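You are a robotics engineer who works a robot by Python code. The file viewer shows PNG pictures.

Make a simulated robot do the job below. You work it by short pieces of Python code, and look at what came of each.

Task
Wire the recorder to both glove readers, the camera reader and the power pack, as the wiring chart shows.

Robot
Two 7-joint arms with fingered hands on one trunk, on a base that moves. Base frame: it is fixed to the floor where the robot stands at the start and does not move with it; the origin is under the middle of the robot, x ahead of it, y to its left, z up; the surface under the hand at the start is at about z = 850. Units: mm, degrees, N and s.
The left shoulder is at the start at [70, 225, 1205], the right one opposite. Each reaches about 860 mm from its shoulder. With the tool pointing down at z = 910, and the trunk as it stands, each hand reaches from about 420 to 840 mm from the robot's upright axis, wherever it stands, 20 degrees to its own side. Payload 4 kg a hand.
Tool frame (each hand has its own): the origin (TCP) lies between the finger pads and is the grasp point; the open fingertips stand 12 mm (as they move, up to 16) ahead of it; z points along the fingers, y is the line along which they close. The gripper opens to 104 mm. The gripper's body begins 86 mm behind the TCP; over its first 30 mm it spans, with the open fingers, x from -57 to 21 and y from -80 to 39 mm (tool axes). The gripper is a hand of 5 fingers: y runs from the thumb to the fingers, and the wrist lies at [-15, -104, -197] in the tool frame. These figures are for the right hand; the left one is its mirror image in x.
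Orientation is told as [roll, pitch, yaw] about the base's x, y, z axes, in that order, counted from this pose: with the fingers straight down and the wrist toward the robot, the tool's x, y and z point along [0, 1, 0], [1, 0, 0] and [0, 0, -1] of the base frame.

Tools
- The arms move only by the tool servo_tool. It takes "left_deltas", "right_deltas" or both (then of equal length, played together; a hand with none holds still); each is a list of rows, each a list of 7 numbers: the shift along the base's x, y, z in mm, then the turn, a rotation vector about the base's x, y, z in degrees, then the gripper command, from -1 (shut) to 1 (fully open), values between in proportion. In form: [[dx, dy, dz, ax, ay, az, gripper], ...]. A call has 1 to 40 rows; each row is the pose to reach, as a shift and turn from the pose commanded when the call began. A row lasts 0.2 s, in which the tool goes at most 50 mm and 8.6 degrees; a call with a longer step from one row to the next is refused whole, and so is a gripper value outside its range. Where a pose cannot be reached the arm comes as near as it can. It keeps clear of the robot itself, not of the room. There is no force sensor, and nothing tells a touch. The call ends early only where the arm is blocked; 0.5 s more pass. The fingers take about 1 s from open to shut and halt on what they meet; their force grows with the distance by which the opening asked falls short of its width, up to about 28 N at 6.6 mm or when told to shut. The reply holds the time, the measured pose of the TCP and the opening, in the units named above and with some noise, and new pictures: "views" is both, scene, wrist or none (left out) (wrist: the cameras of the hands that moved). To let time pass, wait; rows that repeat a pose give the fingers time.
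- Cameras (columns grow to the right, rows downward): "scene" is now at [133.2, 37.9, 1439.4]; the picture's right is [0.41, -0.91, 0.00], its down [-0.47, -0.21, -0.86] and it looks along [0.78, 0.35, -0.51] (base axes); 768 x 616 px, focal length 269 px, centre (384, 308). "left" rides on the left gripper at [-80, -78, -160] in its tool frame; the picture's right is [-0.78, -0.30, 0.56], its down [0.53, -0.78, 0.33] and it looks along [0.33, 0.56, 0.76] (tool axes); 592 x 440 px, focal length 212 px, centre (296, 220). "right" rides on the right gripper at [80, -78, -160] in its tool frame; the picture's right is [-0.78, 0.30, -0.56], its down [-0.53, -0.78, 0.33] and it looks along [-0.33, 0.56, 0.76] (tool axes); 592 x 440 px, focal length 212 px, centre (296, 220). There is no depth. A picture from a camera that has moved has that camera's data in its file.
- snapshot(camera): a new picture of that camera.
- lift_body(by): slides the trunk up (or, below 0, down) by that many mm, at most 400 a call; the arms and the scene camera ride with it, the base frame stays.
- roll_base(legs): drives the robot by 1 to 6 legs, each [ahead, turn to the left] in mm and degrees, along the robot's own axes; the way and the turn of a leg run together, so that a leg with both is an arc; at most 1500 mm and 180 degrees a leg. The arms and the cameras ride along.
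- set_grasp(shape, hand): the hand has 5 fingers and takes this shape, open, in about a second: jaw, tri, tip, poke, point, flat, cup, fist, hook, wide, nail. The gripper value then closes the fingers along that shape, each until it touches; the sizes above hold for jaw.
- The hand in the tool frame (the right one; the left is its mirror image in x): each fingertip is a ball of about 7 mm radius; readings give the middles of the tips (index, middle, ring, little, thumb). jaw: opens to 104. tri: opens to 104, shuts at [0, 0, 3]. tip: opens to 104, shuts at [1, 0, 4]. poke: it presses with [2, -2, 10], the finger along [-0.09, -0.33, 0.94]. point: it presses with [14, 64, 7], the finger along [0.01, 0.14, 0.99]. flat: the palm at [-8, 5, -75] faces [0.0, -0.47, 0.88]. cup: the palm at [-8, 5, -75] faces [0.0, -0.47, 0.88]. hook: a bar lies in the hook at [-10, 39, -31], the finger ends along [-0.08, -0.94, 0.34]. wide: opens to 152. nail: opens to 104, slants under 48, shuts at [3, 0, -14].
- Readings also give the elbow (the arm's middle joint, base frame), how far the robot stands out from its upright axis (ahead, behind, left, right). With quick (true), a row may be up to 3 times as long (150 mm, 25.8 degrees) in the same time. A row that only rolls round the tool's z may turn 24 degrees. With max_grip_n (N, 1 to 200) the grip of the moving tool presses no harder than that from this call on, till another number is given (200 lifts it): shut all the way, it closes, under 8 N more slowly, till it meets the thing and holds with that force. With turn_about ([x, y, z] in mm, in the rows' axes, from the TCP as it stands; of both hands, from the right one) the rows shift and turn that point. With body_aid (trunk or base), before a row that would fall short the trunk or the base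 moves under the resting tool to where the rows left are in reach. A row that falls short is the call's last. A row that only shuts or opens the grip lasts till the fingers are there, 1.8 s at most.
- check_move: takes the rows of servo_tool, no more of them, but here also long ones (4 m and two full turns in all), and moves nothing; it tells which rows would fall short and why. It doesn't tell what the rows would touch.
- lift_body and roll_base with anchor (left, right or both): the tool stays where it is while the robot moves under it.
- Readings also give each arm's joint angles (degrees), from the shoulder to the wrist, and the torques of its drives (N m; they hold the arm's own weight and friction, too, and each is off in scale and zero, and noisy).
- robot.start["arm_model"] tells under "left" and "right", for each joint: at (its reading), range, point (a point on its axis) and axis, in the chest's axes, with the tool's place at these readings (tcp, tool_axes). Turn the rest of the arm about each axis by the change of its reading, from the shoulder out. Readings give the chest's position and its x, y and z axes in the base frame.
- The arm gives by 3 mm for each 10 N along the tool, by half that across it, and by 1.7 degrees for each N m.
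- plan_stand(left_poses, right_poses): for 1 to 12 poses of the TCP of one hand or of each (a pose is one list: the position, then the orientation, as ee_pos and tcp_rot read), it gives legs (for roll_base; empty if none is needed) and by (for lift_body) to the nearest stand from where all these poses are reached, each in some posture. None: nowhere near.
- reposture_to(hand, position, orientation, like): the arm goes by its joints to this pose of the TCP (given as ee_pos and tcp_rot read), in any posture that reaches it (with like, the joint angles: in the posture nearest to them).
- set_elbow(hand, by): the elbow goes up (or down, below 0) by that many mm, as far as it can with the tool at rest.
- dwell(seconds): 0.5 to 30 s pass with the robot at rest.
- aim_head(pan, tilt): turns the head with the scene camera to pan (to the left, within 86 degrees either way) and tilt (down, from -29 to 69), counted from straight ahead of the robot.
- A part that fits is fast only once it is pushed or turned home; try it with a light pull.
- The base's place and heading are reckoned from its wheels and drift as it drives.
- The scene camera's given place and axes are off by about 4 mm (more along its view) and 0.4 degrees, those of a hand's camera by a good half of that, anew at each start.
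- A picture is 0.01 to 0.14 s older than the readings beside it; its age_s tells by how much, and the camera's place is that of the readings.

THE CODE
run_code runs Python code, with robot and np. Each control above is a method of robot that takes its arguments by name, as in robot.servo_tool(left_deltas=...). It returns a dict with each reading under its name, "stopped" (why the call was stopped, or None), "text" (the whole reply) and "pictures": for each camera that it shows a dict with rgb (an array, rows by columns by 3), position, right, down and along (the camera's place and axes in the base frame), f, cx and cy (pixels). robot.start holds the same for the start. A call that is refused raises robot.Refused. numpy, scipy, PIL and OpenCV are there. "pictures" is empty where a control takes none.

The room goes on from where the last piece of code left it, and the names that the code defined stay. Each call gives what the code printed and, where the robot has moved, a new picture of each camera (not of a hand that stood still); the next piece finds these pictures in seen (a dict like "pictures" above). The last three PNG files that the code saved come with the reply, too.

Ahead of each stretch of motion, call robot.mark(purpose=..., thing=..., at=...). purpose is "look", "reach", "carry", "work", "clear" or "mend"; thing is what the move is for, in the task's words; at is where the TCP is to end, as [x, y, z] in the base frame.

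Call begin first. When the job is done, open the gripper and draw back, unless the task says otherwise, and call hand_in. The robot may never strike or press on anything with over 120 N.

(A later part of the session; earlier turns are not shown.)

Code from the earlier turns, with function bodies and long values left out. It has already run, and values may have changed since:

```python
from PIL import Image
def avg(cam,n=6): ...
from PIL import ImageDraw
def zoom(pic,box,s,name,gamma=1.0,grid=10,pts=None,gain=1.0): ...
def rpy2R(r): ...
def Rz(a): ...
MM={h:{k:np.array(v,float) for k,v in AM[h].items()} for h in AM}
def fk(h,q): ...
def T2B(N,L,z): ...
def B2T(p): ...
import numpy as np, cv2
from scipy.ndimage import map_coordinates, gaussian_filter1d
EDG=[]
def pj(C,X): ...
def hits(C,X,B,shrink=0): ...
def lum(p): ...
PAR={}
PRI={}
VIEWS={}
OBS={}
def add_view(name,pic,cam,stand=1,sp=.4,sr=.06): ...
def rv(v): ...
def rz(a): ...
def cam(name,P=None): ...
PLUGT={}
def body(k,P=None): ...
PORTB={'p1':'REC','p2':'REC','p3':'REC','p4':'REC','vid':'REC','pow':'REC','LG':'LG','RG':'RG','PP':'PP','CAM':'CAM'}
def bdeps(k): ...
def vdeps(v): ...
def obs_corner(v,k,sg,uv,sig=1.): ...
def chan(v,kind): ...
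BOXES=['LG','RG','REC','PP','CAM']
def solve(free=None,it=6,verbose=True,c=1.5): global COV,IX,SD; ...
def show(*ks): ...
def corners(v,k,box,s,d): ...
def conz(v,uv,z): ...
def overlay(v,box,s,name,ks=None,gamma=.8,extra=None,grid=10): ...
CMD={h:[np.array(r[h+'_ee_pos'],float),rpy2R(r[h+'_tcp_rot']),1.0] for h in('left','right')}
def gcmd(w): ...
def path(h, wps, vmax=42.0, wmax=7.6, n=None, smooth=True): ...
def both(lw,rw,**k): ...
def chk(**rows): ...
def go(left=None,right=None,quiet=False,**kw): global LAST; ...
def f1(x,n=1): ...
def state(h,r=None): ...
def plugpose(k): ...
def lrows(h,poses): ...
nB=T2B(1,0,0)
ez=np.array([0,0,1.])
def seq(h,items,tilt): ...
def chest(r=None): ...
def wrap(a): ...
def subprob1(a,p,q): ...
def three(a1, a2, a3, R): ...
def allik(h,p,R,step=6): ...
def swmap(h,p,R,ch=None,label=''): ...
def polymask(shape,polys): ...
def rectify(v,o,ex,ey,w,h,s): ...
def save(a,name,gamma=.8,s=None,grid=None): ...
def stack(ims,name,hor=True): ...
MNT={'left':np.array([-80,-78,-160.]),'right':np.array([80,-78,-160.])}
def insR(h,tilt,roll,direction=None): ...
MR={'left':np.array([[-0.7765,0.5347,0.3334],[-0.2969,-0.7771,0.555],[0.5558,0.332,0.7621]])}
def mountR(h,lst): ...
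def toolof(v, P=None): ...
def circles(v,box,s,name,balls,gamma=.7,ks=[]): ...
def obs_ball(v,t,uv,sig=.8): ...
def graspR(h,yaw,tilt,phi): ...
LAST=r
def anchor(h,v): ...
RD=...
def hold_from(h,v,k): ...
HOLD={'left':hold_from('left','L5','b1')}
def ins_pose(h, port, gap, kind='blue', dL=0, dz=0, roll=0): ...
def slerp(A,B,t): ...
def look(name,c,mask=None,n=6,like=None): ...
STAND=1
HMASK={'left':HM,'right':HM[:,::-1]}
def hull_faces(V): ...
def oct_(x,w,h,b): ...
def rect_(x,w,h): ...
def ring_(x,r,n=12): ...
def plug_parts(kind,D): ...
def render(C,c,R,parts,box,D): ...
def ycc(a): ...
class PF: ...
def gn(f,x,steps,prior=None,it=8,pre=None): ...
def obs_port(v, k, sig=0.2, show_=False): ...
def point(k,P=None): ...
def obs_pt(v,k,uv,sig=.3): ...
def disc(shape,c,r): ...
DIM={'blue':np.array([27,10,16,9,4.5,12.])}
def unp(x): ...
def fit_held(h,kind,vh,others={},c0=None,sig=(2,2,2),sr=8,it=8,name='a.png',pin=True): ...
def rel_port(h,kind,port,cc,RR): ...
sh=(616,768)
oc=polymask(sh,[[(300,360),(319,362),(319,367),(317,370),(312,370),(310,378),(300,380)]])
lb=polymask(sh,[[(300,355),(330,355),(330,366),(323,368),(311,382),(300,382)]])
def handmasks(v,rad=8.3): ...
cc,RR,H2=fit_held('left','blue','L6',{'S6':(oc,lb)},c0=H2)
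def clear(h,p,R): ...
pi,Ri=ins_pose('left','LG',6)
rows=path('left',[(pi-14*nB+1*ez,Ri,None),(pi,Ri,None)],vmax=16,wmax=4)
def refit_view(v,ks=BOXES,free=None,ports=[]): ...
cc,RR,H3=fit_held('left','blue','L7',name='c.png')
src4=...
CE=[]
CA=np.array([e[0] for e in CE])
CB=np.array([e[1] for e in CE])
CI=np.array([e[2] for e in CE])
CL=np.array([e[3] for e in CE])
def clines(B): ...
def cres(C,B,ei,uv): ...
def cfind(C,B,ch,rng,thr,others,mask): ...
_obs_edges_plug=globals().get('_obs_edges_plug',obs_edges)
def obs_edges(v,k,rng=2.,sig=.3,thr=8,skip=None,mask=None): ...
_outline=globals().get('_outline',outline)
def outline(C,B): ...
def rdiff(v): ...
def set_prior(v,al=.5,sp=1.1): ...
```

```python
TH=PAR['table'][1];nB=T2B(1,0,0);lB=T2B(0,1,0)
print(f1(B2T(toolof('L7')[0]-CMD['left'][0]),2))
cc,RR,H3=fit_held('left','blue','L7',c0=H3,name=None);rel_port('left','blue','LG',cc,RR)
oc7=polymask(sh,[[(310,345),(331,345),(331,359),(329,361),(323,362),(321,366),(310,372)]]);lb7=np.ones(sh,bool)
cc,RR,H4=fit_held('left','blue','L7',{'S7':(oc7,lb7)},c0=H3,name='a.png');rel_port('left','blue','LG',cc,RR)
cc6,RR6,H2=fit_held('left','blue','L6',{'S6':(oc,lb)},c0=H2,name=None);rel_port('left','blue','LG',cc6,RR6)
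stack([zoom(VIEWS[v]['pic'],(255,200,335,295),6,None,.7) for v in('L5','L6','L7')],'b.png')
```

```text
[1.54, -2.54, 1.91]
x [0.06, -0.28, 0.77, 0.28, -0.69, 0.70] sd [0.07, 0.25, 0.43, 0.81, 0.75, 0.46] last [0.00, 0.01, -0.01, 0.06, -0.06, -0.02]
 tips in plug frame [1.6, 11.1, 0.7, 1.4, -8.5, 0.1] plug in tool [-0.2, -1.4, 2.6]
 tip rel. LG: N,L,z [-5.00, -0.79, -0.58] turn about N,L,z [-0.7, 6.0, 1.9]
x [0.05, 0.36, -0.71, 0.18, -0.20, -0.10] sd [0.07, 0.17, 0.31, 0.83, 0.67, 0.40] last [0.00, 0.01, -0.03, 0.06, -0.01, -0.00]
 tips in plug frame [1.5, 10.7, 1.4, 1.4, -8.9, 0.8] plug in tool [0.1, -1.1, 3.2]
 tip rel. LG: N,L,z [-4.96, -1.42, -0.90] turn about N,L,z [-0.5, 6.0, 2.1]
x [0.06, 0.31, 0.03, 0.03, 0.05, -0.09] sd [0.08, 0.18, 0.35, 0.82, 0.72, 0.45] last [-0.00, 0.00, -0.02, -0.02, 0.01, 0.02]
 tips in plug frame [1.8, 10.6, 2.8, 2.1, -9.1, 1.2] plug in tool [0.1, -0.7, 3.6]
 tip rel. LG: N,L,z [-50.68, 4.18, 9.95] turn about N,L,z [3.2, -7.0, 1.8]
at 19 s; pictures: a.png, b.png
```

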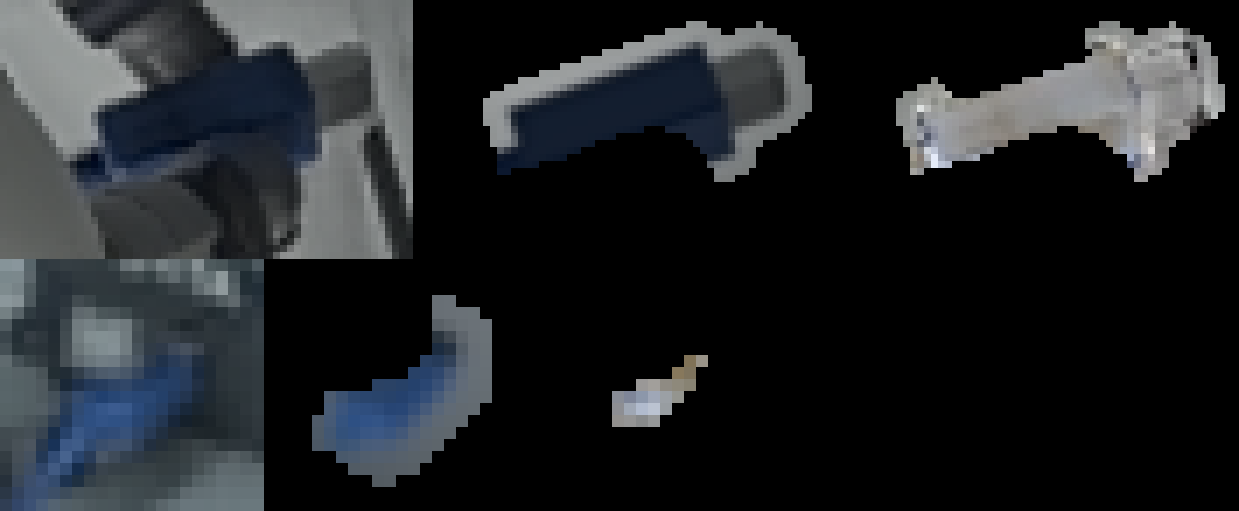

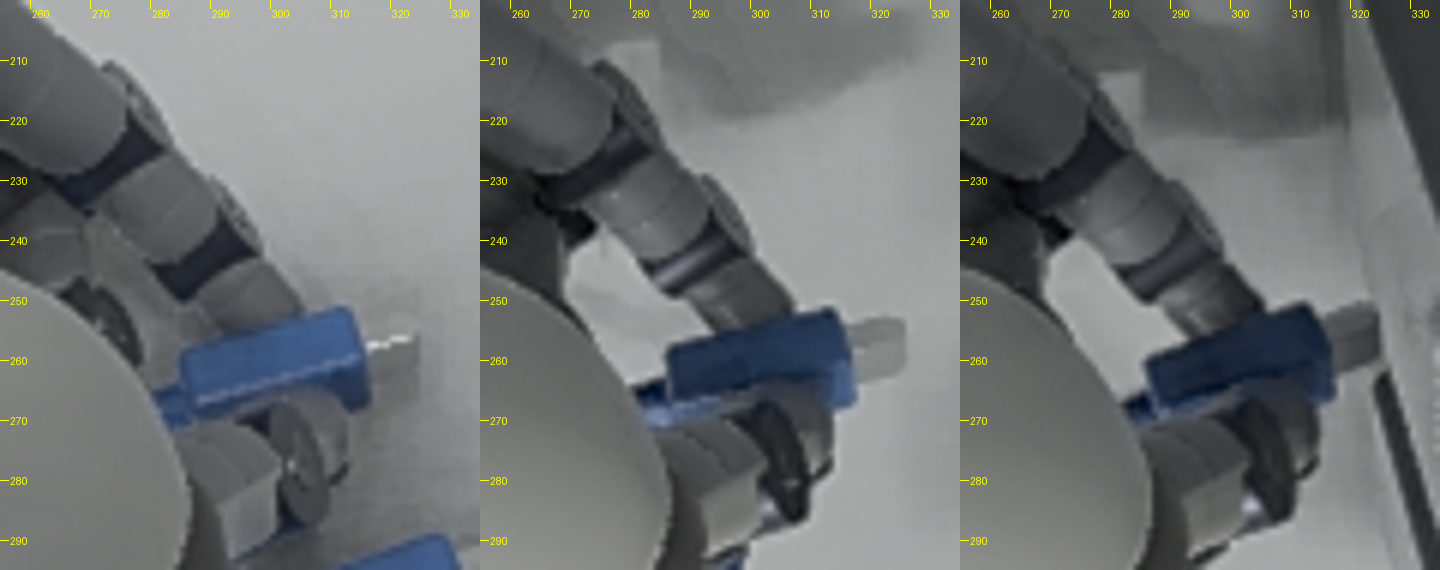

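```python
anchor('left','L7')
HOLD['left']=((H3[0]+2*H4[0])/3,H4[1])
pi,Ri=ins_pose('left','LG',2);clear('left',pi,Ri)
rows=path('left',[(pi,Ri,None)],vmax=3,wmax=2.5);print(len(rows))
go(left=rows)
def look(name,c,mask=None,n=6,like=None):
    p=avg(c,n);add_view(name,p,c,STAND,sp=.6,sr=.08)
    if c!='scene':
        RD[name]=(LAST[c+'_ee_pos'],LAST[c+'_tcp_rot']);VIEWS[name]['tips']=np.array(LAST[c+'_fingertips']);VIEWS[name]['mask']=HMASK[c]
        set_prior(name,.55,.8);PAR['v_'+name][:]=PRI['v_'+name][0]
    if mask is not None: VIEWS[name]['mask']=mask
    return p
look('L8','left');look('S8','scene',mask=VIEWS['S7']['mask'])
refit_view('L8',BOXES[:3]);refit_view('S8');print('rdiff',f1(rdiff('L8')))
print(f1(B2T(toolof('L8')[0]-CMD['left'][0]),2))
cc,RR,H3=fit_held('left','blue','L8',name=None);rel_port('left','blue','LG',cc,RR)
oc8=polymask(sh,[[(310,345),(332,345),(332,358),(330,360),(324,361),(322,365),(310,372)]])
cc,RR,H4=fit_held('left','blue','L8',{'S8':(oc8,lb7)},c0=H3,name='a.png');rel_port('left','blue','LG',cc,RR)
stack([zoom(VIEWS[v]['pic'],(255,200,345,295),7,None,.7) for v in('L7','L8')],'b.png')
```

```text
anchor shift [1.54, -2.54, 1.91] [-0.15, 0.03, 0.00]
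 knuckles over table [4.2, 3.8, 8.6, 16.9, 6.8, 9.3, 11.3, 19.4, 23.7] camera [903.4, 579.6, 982.3]
5
left t 19.8 pos [801.8, 576.8, 892.9] T [900.0, 406.8, 892.9] rot [-18.1, 85.3, 109.5] dev(T) [-2.1, -0.3, 1.9] [0.3, 0.1, -0.3] gap 10.6
   q [55.1, 60.0, -68.3, 48.2, 135.1, -68.7, 82.6] tq [16.63, 6.41, 5.4, 0.64, 0.38, 0.04, 0.12] tips [-1.1, 10.0, 3.3] [-3.0, -10.7, 2.9] chest z 1205.6
n 156 median 0.16 >3: 0 step 0.002
v_L8 0.03 0.01 0.02 -0.63 0.28 1.24 +- 0.03 0.07 0.04 0.23 0.21 0.18
n 238 median 0.12 >3: 1 step 0.0
v_S8 0.00 0.01 0.00 -0.13 -0.19 0.10 +- 0.03 0.04 0.03 0.40 0.45 0.40
rdiff [-1.7, -1.1, 3.1]
[-0.75, 0.88, 0.01]
x [-0.39, -0.20, 0.14, -0.09, 1.95, 0.74] sd [0.07, 0.27, 0.51, 0.85, 0.75, 0.46] last [0.01, 0.01, -0.04, -0.01, -0.08, -0.02]
 tips in plug frame [1.5, 11.3, 1.0, 3.0, -9.4, 0.7] plug in tool [0.3, -1.4, 2.7]
 tip rel. LG: N,L,z [-3.16, 0.21, -0.12] turn about N,L,z [0.3, 0.8, -2.1]
x [0.08, 0.44, -0.89, -0.30, -0.29, -0.09] sd [0.07, 0.18, 0.33, 0.84, 0.59, 0.40] last [0.00, -0.01, 0.01, -0.01, -0.01, 0.01]
 tips in plug frame [1.4, 10.9, 2.0, 3.0, -9.8, 1.5] plug in tool [0.7, -1.0, 3.6]
 tip rel. LG: N,L,z [-3.12, -0.57, -0.53] turn about N,L,z [-0.0, 0.7, -1.8]
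at 20 s; pictures: scene, left, a.png, b.png
```

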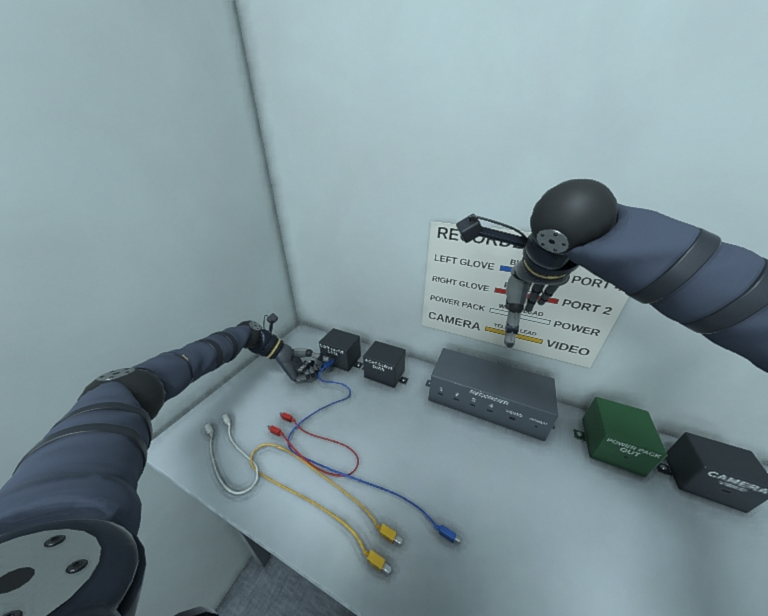

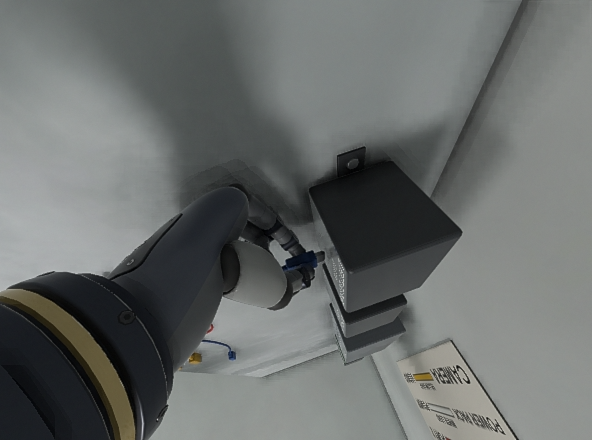

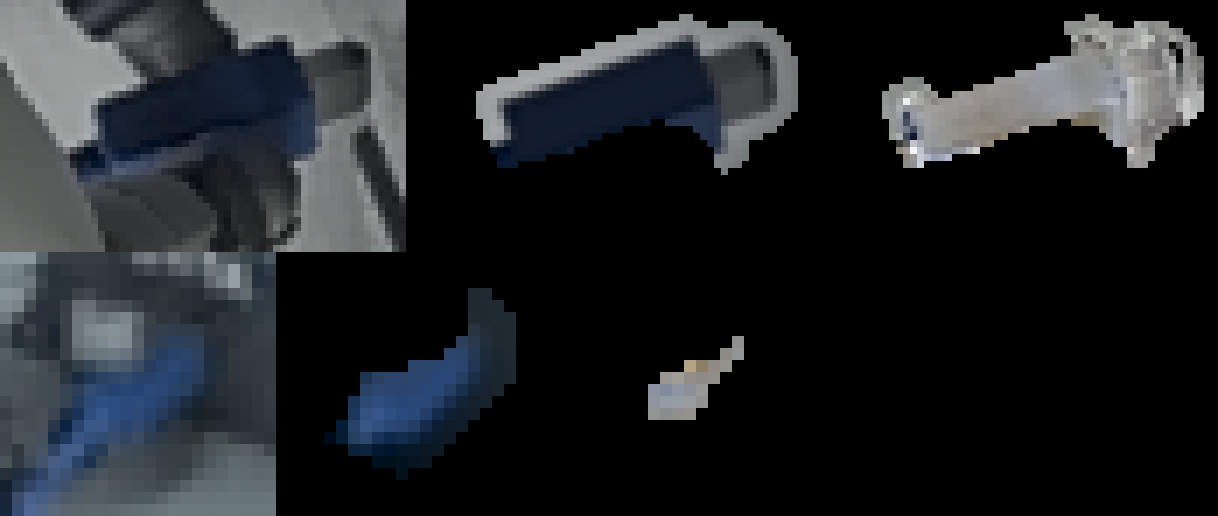

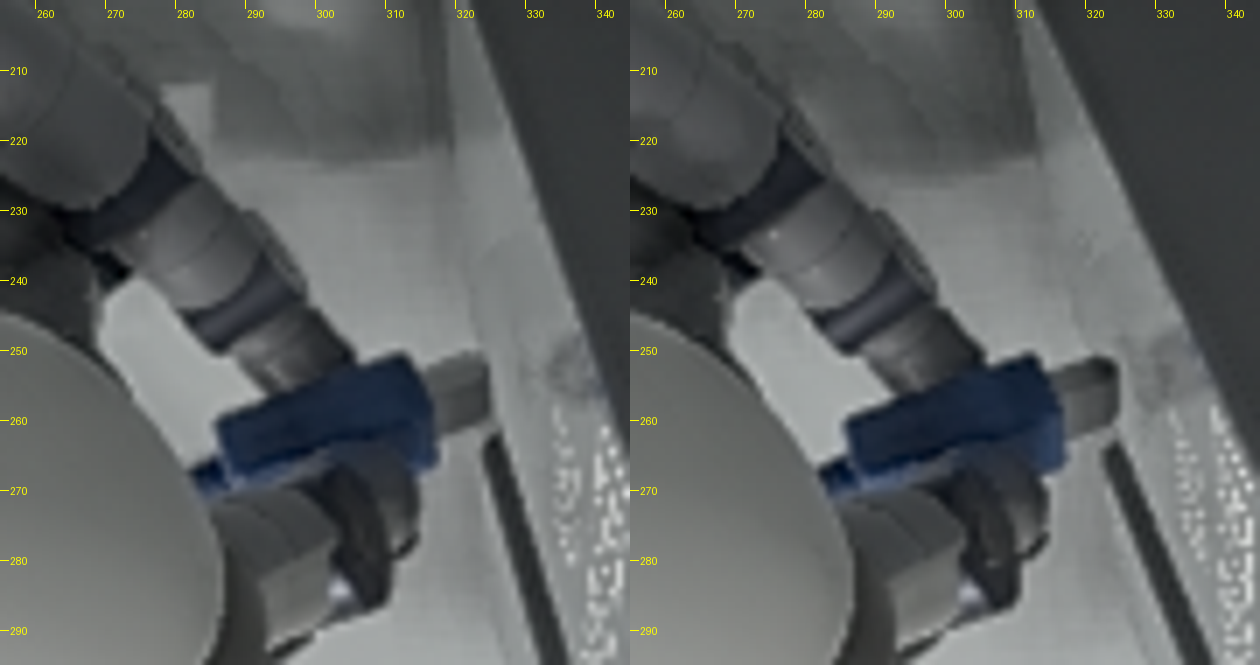

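```python
HOLD['left']=((H3[0]+2*H4[0])/3,H4[1])
anchor('left','L8')
p0=CMD['left'][0].copy()
robot.mark(purpose='work',thing='blue plug into the left glove reader',at=(p0+13*nB).tolist())
def shifts(h,l,g=None):
    return [np.r_[T2B(*d),0,0,0,CMD[h][2] if g is None else g] for d in l]
go(left=shifts('left',[(1.5,.3,.35),(3.3,.3,.35),(5,.3,.35),(7,.3,.35)]))
def measure(h,kind,port,name,boxes,others=None,pic='a.png'):
    look(name,h);refit_view(name,boxes);print(' true-cmd',f1(B2T(toolof(name)[0]-CMD[h][0]),2))
    cc,RR,H=fit_held(h,kind,name,others or {},name=pic);d,a=rel_port(h,kind,port,cc,RR);return H,d,a
H,d,a=measure('left','blue','LG','L9',BOXES[:3])
stack([zoom(VIEWS[v]['pic'],(255,200,345,295),7,None,.7) for v in('L8','L9')],'b.png')
```

```text
anchor shift [-0.75, 0.88, 0.01] [0.36, 0.05, -0.15]
left t 21.2 pos [806.2, 579.0, 891.0] T [904.8, 408.1, 891.0] rot [-16.7, 85.3, 110.8] dev(T) [-3.6, -0.2, -0.3] [-0.1, 0.1, -0.2] gap 10.5
   q [56.0, 58.6, -68.4, 45.9, 134.5, -69.7, 82.3] tq [18.92, 5.36, 6.62, 0.91, 0.83, 0.5, 0.18] tips [-2.3, 9.6, 2.4] [-0.3, -9.7, 2.2] chest z 1205.8
n 159 median 0.17 >3: 1 step 0.001
v_L9 0.05 0.03 -0.02 -0.14 0.60 0.17 +- 0.03 0.07 0.04 0.23 0.21 0.18
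 true-cmd [-2.00, 1.15, -0.67]
x [-1.82, 0.46, 0.74, 2.79, 8.74, -5.17] sd [0.08, 0.33, 0.62, 0.99, 0.95, 0.60] last [-0.02, -0.12, 0.37, 0.04, 0.00, -0.29]
 tips in plug frame [2.6, 10.5, 2.3, 2.8, -8.9, 0.7] plug in tool [1.8, -0.6, 1.8]
 tip rel. LG: N,L,z [-0.36, -1.41, 0.73] turn about N,L,z [2.7, -4.4, -10.6]
at 22 s; pictures: scene, left, a.png, b.png
```

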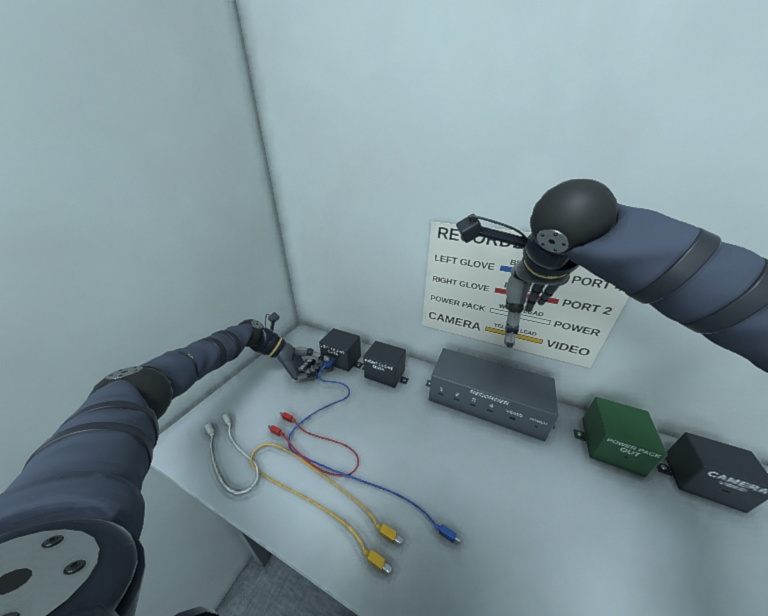

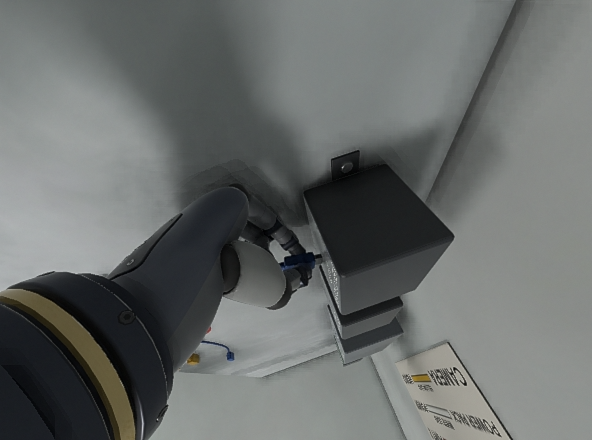

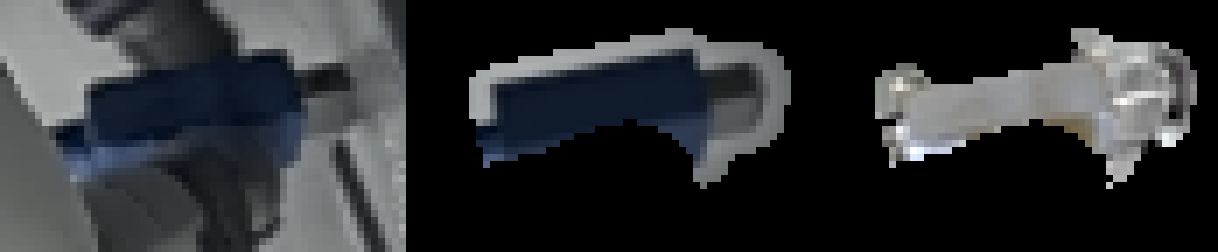

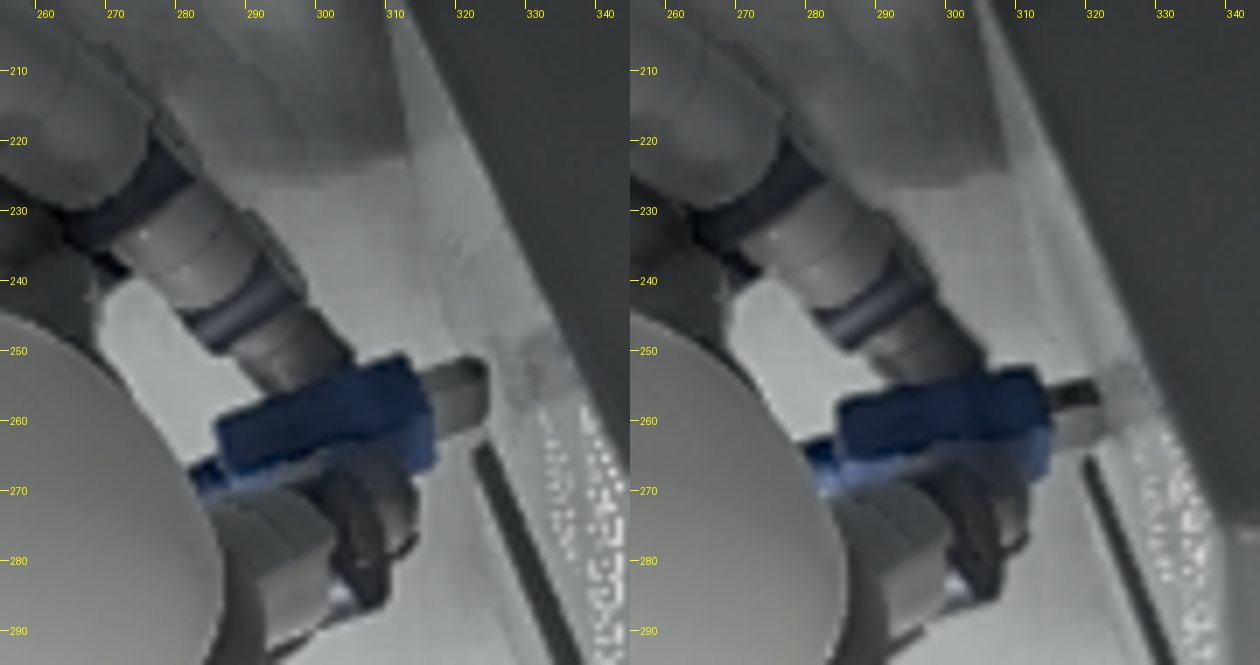

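```python
def force(h,tq0,r=None):
    r=r or LAST;ch,A=chest(r);x,Rx,pts,ax=fk(h,r[h+'_joint angles'])
    J=np.cross(ax,x-pts)/1000;d=np.array(r[h+'_joint torques'])-tq0;w=1/np.array([.4,.4,.3,.2,.06,.06,.04])
    F=np.linalg.lstsq(J*w[:,None],d*w,rcond=None)[0];return B2T(A@F),d-J@F
print(force('left',np.array([16.63,6.41,5.4,0.64,0.38,0.04,0.12])))
look('S9','scene',mask=VIEWS['S7']['mask'],n=12);refit_view('S9')
cc,RR,H4=fit_held('left','blue','L9',{'S9':(oc8,lb7)},c0=H,name='a.png',pin=False);rel_port('left','blue','LG',cc,RR)
cc8,RR8,H8=fit_held('left','blue','L8',{'S8':(oc8,lb7)},c0=HOLD['left'],name=None,pin=False);rel_port('left','blue','LG',cc8,RR8)
def draw_held(v,kind,cc,RR,box,s,port=None,gamma=.6,gain=1.):
    im=zoom(VIEWS[v]['pic'],box,s,None,gamma,gain=gain);d=ImageDraw.Draw(im);C=cam(v);o=RR.T@(C[1]-cc)
    T=lambda P:[((p[0]-box[0])*s,(p[1]-box[1])*s) for p in pj(C,P)[0]]
    for part in plug_parts(kind,DIM[kind])[1:]:
        for n,P in part:
            if n@(o-P[0])>0: q=T(P@RR.T+cc);d.line(q+q[:1],fill=(0,255,0))
    if port:
        w,h={'vid':(12.5,8.3),'CAM':(12.5,8.3),'pow':(5.2,5.2),'PP':(5.2,5.2)}.get(port,(12.5,5))
        q=T(point(port)+np.array([[0,-w,-h],[0,w,-h],[0,w,h],[0,-w,h]])/2@body(PORTB[port])[1].T);d.line(q+q[:1],fill=(255,0,0))
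    return im
stack([draw_held('S8','blue',cc8,RR8,(315,348,345,375),22,'LG'),draw_held('S9','blue',cc,RR,(315,348,345,375),22,'LG')],'b.png')
stack([draw_held('L8','blue',cc8,RR8,(280,235,340,285),11,'LG'),draw_held('L9','blue',cc,RR,(280,235,340,285),11,'LG')],'c.png')
```

```text
(array([ 3. , -0.6,  1.2]), array([ 0.7, -0.3,  0.1, -0. , -0.1, -0. ,  0. ]))
n 238 median 0.1 >3: 2 step 0.0
v_S9 0.00 0.01 0.00 -0.14 -0.13 0.12 +- 0.03 0.04 0.03 0.40 0.45 0.40
x [0.23, 0.58, -0.88, 0.30, -1.25, -1.00] sd [0.10, 0.19, 0.37, 0.95, 0.84, 0.46] last [0.01, 0.01, -0.02, -0.07, 0.07, 0.01]
 tips in plug frame [2.3, 9.9, 3.0, 2.8, -9.4, 1.6] plug in tool [2.1, -0.1, 2.7]
 tip rel. LG: N,L,z [-0.20, -1.84, 0.53] turn about N,L,z [2.8, -5.5, -9.4]
x [0.03, 0.13, -0.29, 0.04, -0.01, 0.03] sd [0.06, 0.18, 0.32, 0.82, 0.64, 0.42] last [0.00, 0.00, -0.02, 0.01, -0.01, 0.02]
 tips in plug frame [1.4, 10.9, 2.0, 2.9, -9.8, 1.5] plug in tool [0.7, -1.0, 3.6]
 tip rel. LG: N,L,z [-3.12, -0.56, -0.52] turn about N,L,z [0.0, 0.7, -1.8]
at 22 s; pictures: a.png, b.png, c.png
```

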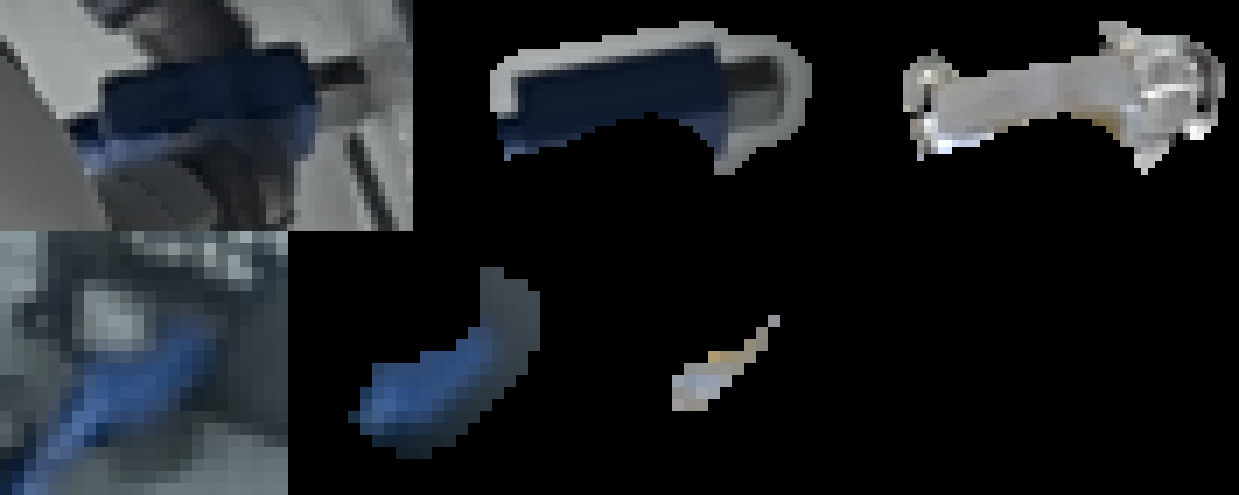

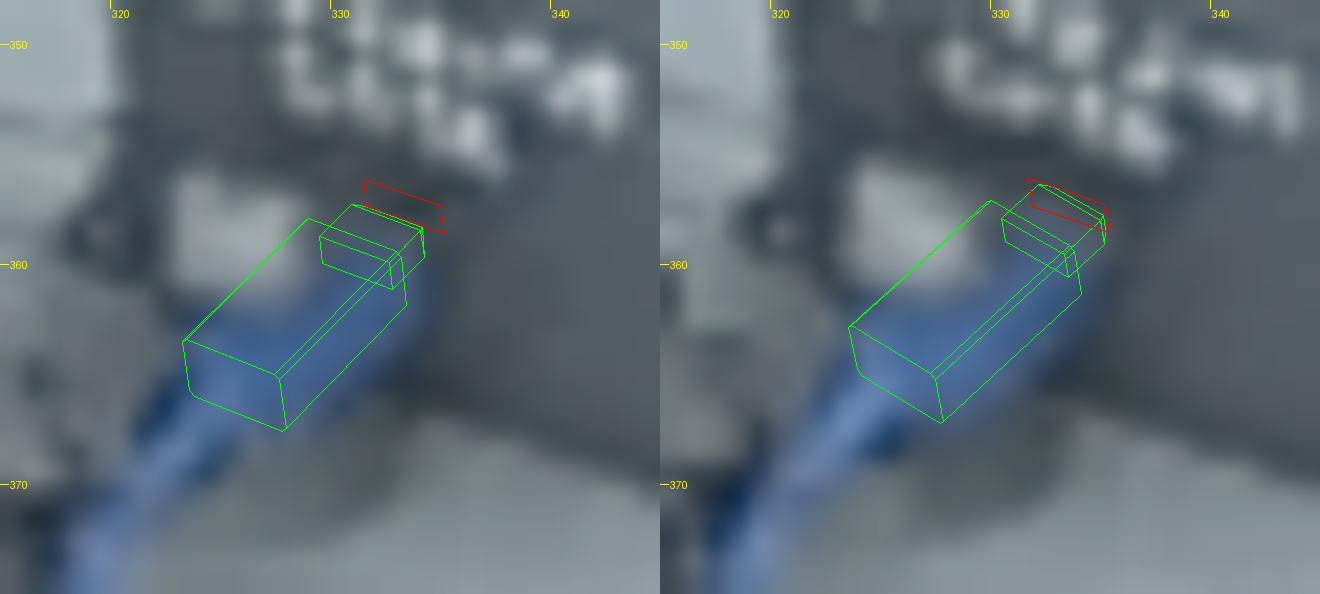

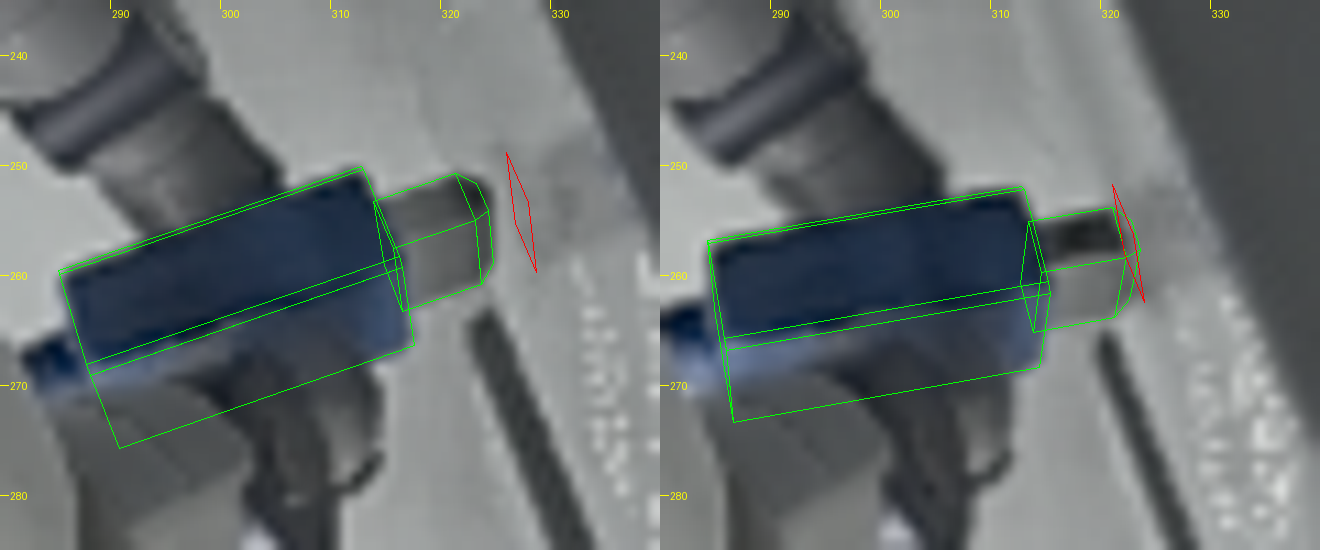

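```python
def camof(h,p,R):
    m=PAR['m_'+h];Rc=R@MR[h];return (Rc@rv(m[:3]),p+R@MNT[h]+Rc@m[3:],211.9,296,220)
HP=np.array([[0,60,10],[0,-60,10],[-43,57,-15],[-28,62,5],[0,74,0],[-50,30,-70],[20,30,-70],[20,-60,-70],[-15,-104,-197],[80,-78,-160]],float)
def best_view(h,port,los,avoid,q_branch=1,N=(640,860),L=(-100,330),Z=(930,1150),yaws=(0,90),n=6000,seed=0,Rnow=None):
    rg=np.random.default_rng(seed);X=point(port)-6*nB;out=[];ch,A=chest();hm=cv2.dilate(HMASK[h].astype(np.uint8),np.ones((61,61)))>0
    K=HP*([1,1,1] if h=='right' else [-1,1,1])
    for i in range(n):
        p=T2B(rg.uniform(*N),rg.uniform(*L),rg.uniform(*Z));e=[rg.uniform(-25,25),rg.uniform(-30,10),rg.uniform(*yaws)+TH];R=rpy2R(e)
        C=camof(h,p,R);uv,z=pj(C,np.array([X,X+los]))
        u,v=uv[0]
        if z[0]<50 or not(45<u<547 and 45<v<395) or hm[int(v),int(u)]: continue
        if (C[1]-X)@nB>-110: continue
        W=K@R.T+p;WT=W@Rz(TH)
        if W[:,2].min()<905 or ((WT[:,0]>895)&(WT[:,2]<985)).any() or WT[:,0].max()>1000: continue
        if np.linalg.norm(W[:,None]-avoid[None],axis=2).min()<130: continue
        w=p+R@K[8]-(ch+A@MM[h]['point'][1])
        if np.linalg.norm(w)>605: continue
        out.append((np.linalg.norm(uv[1]-uv[0]),p,e,uv[0],np.linalg.norm(C[1]-X)))
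    out.sort(key=lambda o:-o[0]);res=[]
    for o in out[:150]:
        s=[x for x in allik(h,A.T@(o[1]-ch),A.T@rpy2R(o[2]),12) if np.sign(x[1][5])==q_branch and x[0]>=48]
        if s and max(x[2] for x in s)>12:
            res.append(o);print(f'{o[0]:.2f} px/mm T',f1(B2T(o[1]),0),'rpy',f1(o[2],0),'uv',f1(o[3],0),'dist',round(o[4]),'margin',round(max(x[2] for x in s)))
            if len(res)>5: break
    return res
los=point('LG')-cam('L9')[1];los/=np.linalg.norm(los)
pl,Rl=CMD['left'][:2];avoid=np.vstack([HP*[-1,1,1]@Rl.T+pl,LAST['left_elbow']])
print('scene',np.linalg.norm(np.diff(pj(cam('S9'),np.array([point('LG'),point('LG')+los]))[0],axis=0)))
res=best_view('right','LG',los,avoid,n=20000)
```

```text
scene 0.33444327781997485
1.28 px/mm T [831, 85, 991] rpy [-3, -12, 22] uv [71, 60] dist 407 margin 26
1.28 px/mm T [823, 88, 1051] rpy [-11, -13, 23] uv [53, 62] dist 428 margin 22
1.26 px/mm T [855, 116, 1015] rpy [1, 4, 18] uv [81, 91] dist 390 margin 21
1.24 px/mm T [773, 105, 943] rpy [-2, -17, 18] uv [105, 46] dist 401 margin 17
1.23 px/mm T [834, 139, 1004] rpy [-16, -11, 29] uv [117, 56] dist 365 margin 14
1.23 px/mm T [793, 80, 1006] rpy [-6, -15, 20] uv [74, 55] dist 430 margin 23
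at 22 s; pictures: none, as the robot has not moved
```

```python
CMD['right'][0]=np.array(LAST['right_ee_pos'],float);CMD['right'][1]=rpy2R(LAST['right_tcp_rot'])
pv,Rview=T2B(825,100,1000),rpy2R([-3,-10,21])
print(pj(camof('right',pv,Rview),np.array([point('LG'),point('LG')-40*nB,point('RG')]))[0])
rows=path('right',[(pv,Rview,None)],vmax=36)
r=chk(right=rows)
if 'every row' in r['text']:
    robot.mark(purpose='look',thing='blue plug at the left glove port',at=pv.tolist())
    go(right=rows);state('left')
    look('R10','right');refit_view('R10',BOXES[:3],ports=['RG']);look('L10','left');refit_view('L10',BOXES[:3])
    cc,RR,H=fit_held('left','blue','L10',c0=H4,name=None);rel_port('left','blue','LG',cc,RR)
    u=pj(cam('R10'),point('LG'))[0].astype(int);box=(max(u[0]-60,0),max(u[1]-35,0),u[0]+30,u[1]+45)
    stack([zoom(VIEWS['R10']['pic'],box,8,None,.6),draw_held('R10','blue',cc,RR,box,8,'LG')],'a.png')
```

```text
[[ 86.4  71. ]
 [ 48.4  74.7]
 [189.2 161.1]]
every row is in reach
right fingertips at the last pose, as now bent (base frame): [[841.0, 288.0, 1007.0], [848.0, 272.0, 1007.0], [854.0, 256.0, 1012.0], [854.0, 241.0, 1031.0], [736.0, 241.0, 988.0]]
right t 23.8 pos [790.1, 262.4, 1001.1] T [826.4, 101.0, 1001.1] rot [-3.1, -9.8, 20.9] dev(T) [1.4, 1.0, 1.1] [-0.1, 0.2, -0.1] gap 103.7
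   q [86.0, 1.3, -90.7, 96.8, -141.1, 89.8, -94.1] tq [16.77, 0.25, 7.66, 1.48, -0.79, 0.06, -0.01] tips [6.3, 57.6, 3.2] [-0.6, -58.8, 2.6] chest z 1204.5
left t 23.8 pos [807.4, 579.9, 892.3] T [906.1, 408.8, 892.3] rot [-16.6, 85.2, 111.1] dev(T) [-2.3, 0.4, 1.0] [0.0, 0.1, -0.0] gap 8.8
   q [56.2, 58.6, -68.4, 45.8, 134.4, -69.9, 82.4] tq [19.21, 4.91, 6.52, 0.6, 0.86, 0.56, 0.18] tips [-1.2, 10.1, 3.4] [-0.5, -8.7, 0.9] chest z 1204.5
R10 RG [-0.15, 0.13] [0.05, 0.05] [-68.3, 50.6]
n 148 median 0.14 >3: 0 step 0.003
v_R10 -0.09 0.04 0.00 0.10 -1.13 -0.44 +- 0.05 0.07 0.03 0.31 0.33 0.37
n 151 median 0.15 >3: 1 step 0.001
v_L10 0.06 0.06 -0.01 0.13 0.00 0.14 +- 0.03 0.07 0.04 0.24 0.21 0.18
x [-0.33, 0.34, -0.42, -2.83, 2.06, 0.84] sd [0.12, 0.27, 0.52, 1.28, 1.08, 0.60] last [0.00, 0.03, -0.08, -0.47, 0.35, 0.19]
 tips in plug frame [2.3, 9.9, 2.6, 2.2, -9.0, 2.9] plug in tool [2.6, 0.3, 2.9]
 tip rel. LG: N,L,z [-0.33, -3.24, -0.12] turn about N,L,z [0.2, -4.4, -11.6]
at 24 s; pictures: scene, right, a.png
```

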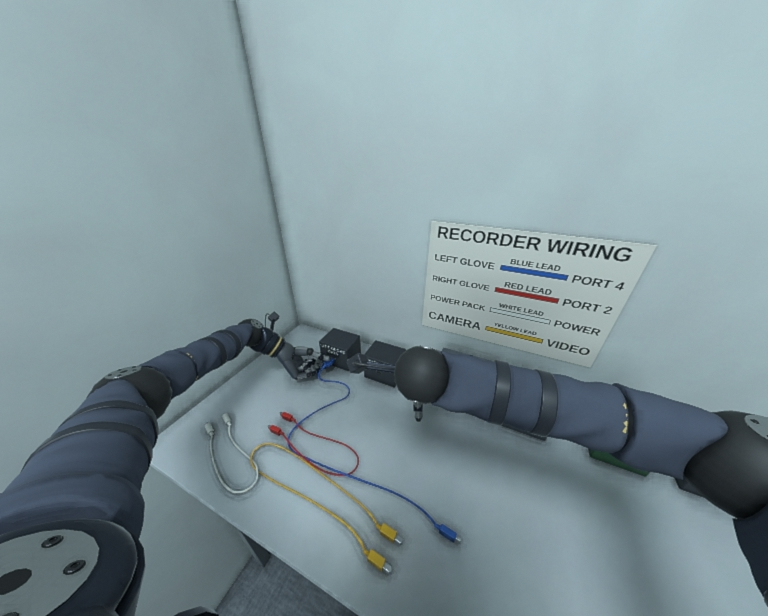

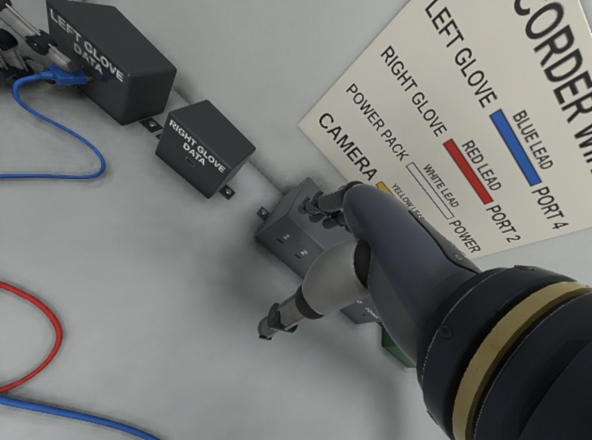

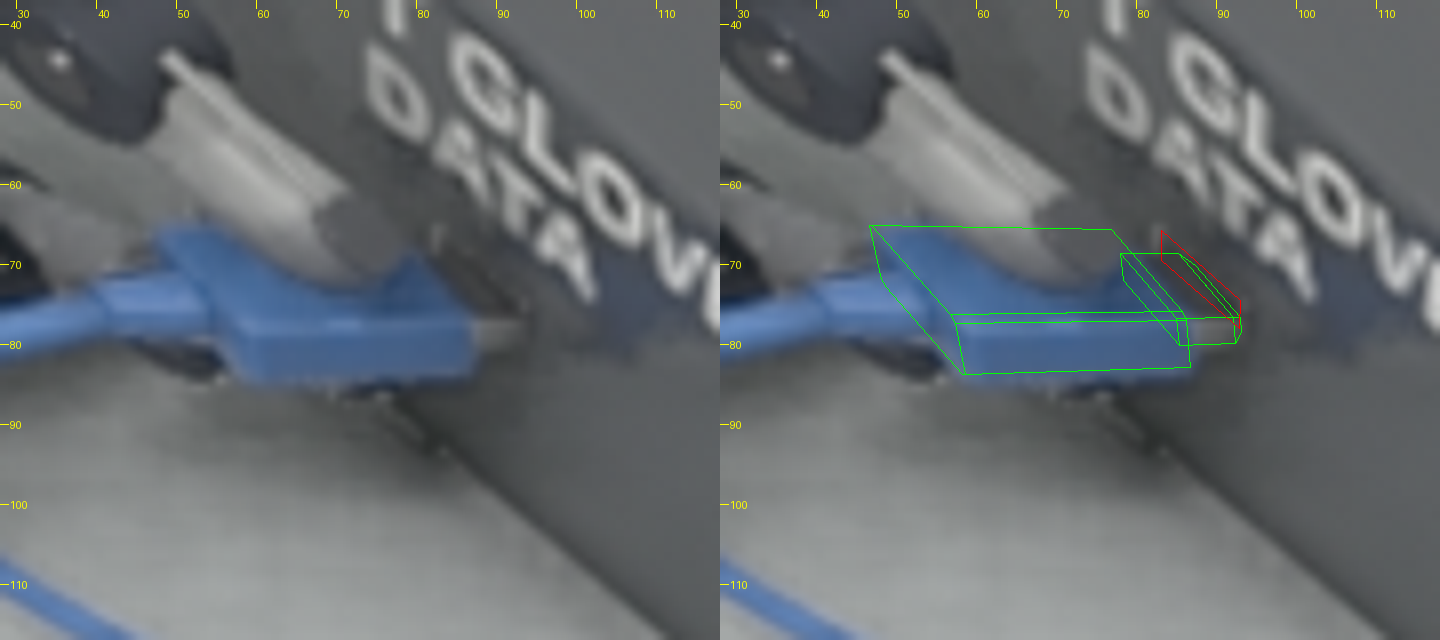

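```python
def spheres_mask(v,S):
    C=cam(v);H,W=VIEWS[v]['pic']['f32'].shape[:2];yy,xx=np.mgrid[:H,:W]
    d=np.stack([(xx+.5-C[3])/C[2],(yy+.5-C[4])/C[2],np.ones((H,W))],-1);d/=np.linalg.norm(d,axis=-1,keepdims=True);m=np.zeros((H,W),bool)
    for X,r in S:
        a=(X-C[1])@C[0];m|=(d@a)>np.sqrt(a@a-r*r)
    return m
def othermasks(v,vh):
    p,R=toolof(vh);ti,tt=VIEWS[vh]['tips'][[0,4]]
    th=[(p+R@(tt+np.array([0,-14,-22])*s),7.6+2*min(s,1)) for s in np.arange(0,2.1,.2)]
    ix=[(p+R@(ti+np.array([0,20,-20])*s),9.) for s in np.arange(0,1.6,.25)]
    occ=spheres_mask(v,th);lb=spheres_mask(v,ix+[(X,r+1.5) for X,r in th])
    return occ,lb
cc,RR,H=fit_held('left','blue','L10',{'R10':othermasks('R10','L10')},c0=H,name='b.png',pin=False);rel_port('left','blue','LG',cc,RR)
stack([draw_held('R10','blue',cc,RR,box,8,'LG'),draw_held('L10','blue',cc,RR,(280,235,340,285),11,'LG')],'a.png')
print(force('left',np.array([16.63,6.41,5.4,0.64,0.38,0.04,0.12])))
```

```text
x [-0.03, 0.42, -0.46, 3.72, -0.59, -0.29] sd [0.06, 0.06, 0.09, 0.73, 0.35, 0.23] last [0.00, 0.01, 0.00, 0.14, -0.03, -0.01]
 tips in plug frame [2.3, 9.7, 2.4, 2.3, -9.2, 3.9] plug in tool [2.9, 0.7, 3.3]
 tip rel. LG: N,L,z [-0.39, -3.47, -0.42] turn about N,L,z [3.8, -5.0, -10.8]
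(array([ 3.4, -0.5,  1.2]), array([ 0.9, -0.7, -0. , -0.3, -0. , -0. , -0. ]))
at 24 s; pictures: b.png, a.png
```

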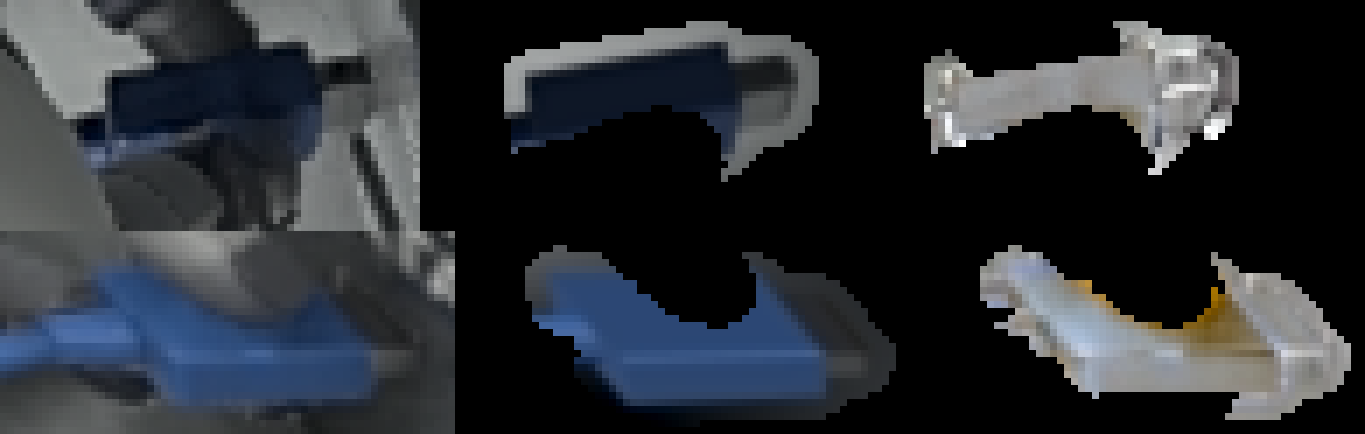

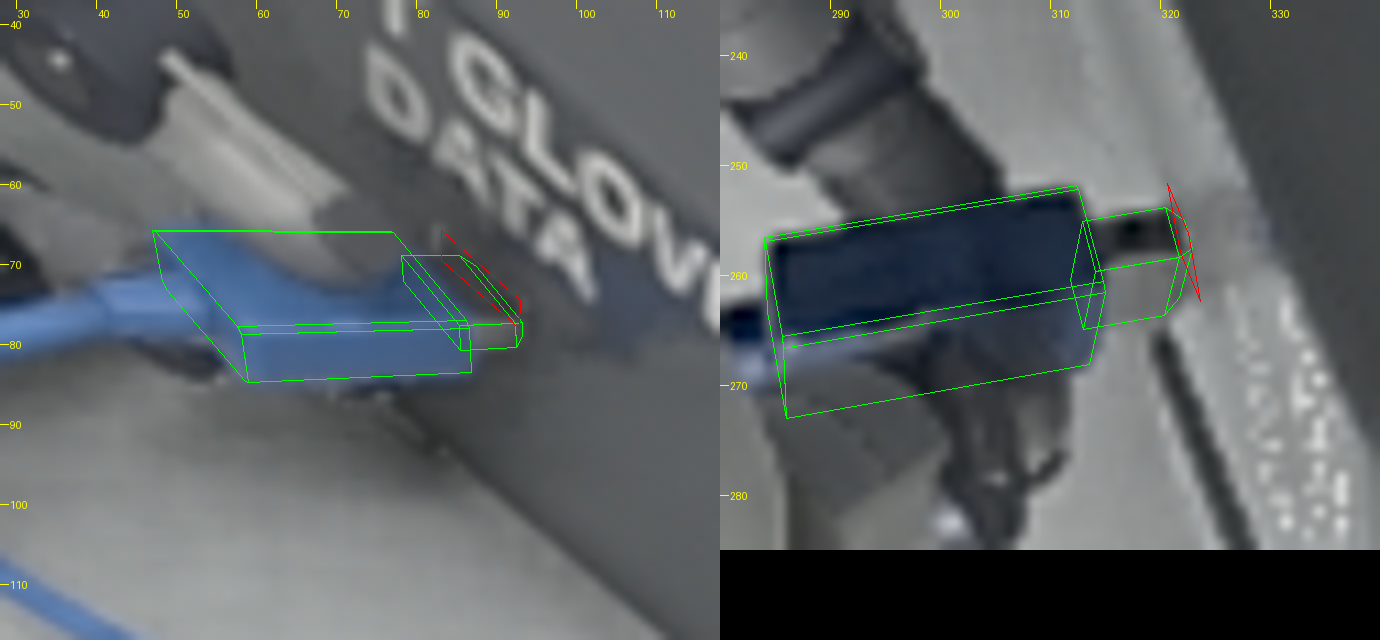

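```python
HOLD['left']=(H[0]+H[1][:,0]*1.3,H[1])
pi,Ri=ins_pose('left','LG',3,roll=1.5);clear('left',pi,Ri)
p0,Ra,_=CMD['left']
robot.mark(purpose='mend',thing='blue plug at the left glove port',at=pi.tolist())
rows=path('left',[(p0-5*nB,Ra,None),(pi,Ri,None)],vmax=4,wmax=4);print(len(rows),f1(B2T(pi-p0)))
go(left=rows)
CNT=[10]
def meas2(h,kind,port,boxes,other=True,pic=True,pin=False,extra={}):
    CNT[0]+=1;o='right' if h=='left' else 'left';vh=h[0].upper()+str(CNT[0]);look(vh,h);refit_view(vh,boxes);oth={}
    if other:
        vo=(o[0].upper() if other is True else 'S')+str(CNT[0]);look(vo,o if other is True else 'scene')
        # keep the working hand out of the box edges
        p,R=toolof(vh);K=np.array([[0,0,0],[0,-20,-20],[0,20,-20],[0,-35,-55],[0,20,-60],[25,15,-45],[45,10,-60],[15,-25,-100],[15,-60,-140],[15,-104,-197],[-80,-78,-160],[-40,-85,-170]],float)*([1,1,1] if h=='left' else [-1,1,1])
        m=spheres_mask(vo,[(p+R@k,r) for k,r in zip(K,[26,20,22,30,28,28,28,55,55,60,35,30])]);VIEWS[vo]['mask']=m|VIEWS[vo].get('mask',False)
        refit_view(vo,BOXES if other is not True else boxes);oth={vo:othermasks(vo,vh)}
    print(' true-cmd',f1(B2T(toolof(vh)[0]-CMD[h][0]),2))
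    cc,RR,H=fit_held(h,kind,vh,oth,name=None,pin=pin,sig=(3,3,3),sr=10,it=9);d,a=rel_port(h,kind,port,cc,RR);HOLD[h]=H
    if pic:
        ims=[]
        for v in [vh]+list(oth):
            u=pj(cam(v),np.array([cc,point(port)]))[0];m=u.mean(0).astype(int);w=int(max(np.abs(u[0]-u[1]).max()/2+24,30));bx=(m[0]-w,m[1]-int(w*.8),m[0]+w,m[1]+int(w*.8));s=340/w
            ims.append([zoom(VIEWS[v]['pic'],bx,s,None,.6),draw_held(v,kind,cc,RR,bx,s,port)])
        W=Image.new('RGB',(1360,545*len(ims)))
        for i,q in enumerate(ims):
            for j,im in enumerate(q): W.paste(im,(680*j,545*i))
        W.save('a.png')
    return vh,d,a
vh,d,a=meas2('left','blue','LG',BOXES[:3])
```

```text
knuckles over table [6.0, 7.1, 13.5, 23.4, 10.8, 14.9, 13.3, 26.7, 25.5] camera [878.4, 582.1, 979.1]
7 [-6.8, 0.3, 1.4]
left t 25.7 pos [802.7, 577.2, 894.3] T [901.0, 407.1, 894.3] rot [38.6, 84.0, 177.0] dev(T) [-0.7, -1.6, 1.6] [-0.3, -0.4, 0.1] gap 11.8
   q [54.2, 65.8, -71.3, 59.8, 137.3, -58.3, 96.6] tq [14.69, 6.86, 6.35, 0.24, 0.35, 0.03, 0.05] tips [-2.4, 10.3, 2.9] [-3.6, -10.1, 2.1] chest z 1204.2
n 152 median 0.19 >3: 0 step 0.001
v_L11 0.02 -0.03 0.04 -0.71 -0.62 0.68 +- 0.03 0.07 0.04 0.28 0.21 0.20
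n 142 median 0.14 >3: 1 step 0.001
v_R11 -0.06 0.04 -0.03 -0.64 -1.31 -0.03 +- 0.05 0.07 0.03 0.31 0.35 0.37
 true-cmd [-0.24, -1.00, 0.09]
x [1.56, -0.86, 1.54, -1.27, -5.02, 9.35] sd [0.07, 0.07, 0.08, 0.88, 0.33, 0.25] last [0.04, -0.00, -0.02, -1.49, -0.56, 0.56]
 tips in plug frame [2.0, 10.6, 2.1, 1.5, -9.8, 2.8] plug in tool [-0.2, -0.5, 3.7]
 tip rel. LG: N,L,z [-2.04, 2.50, -2.41] turn about N,L,z [0.1, 9.0, 5.2]
at 26 s; pictures: scene, left, a.png
```

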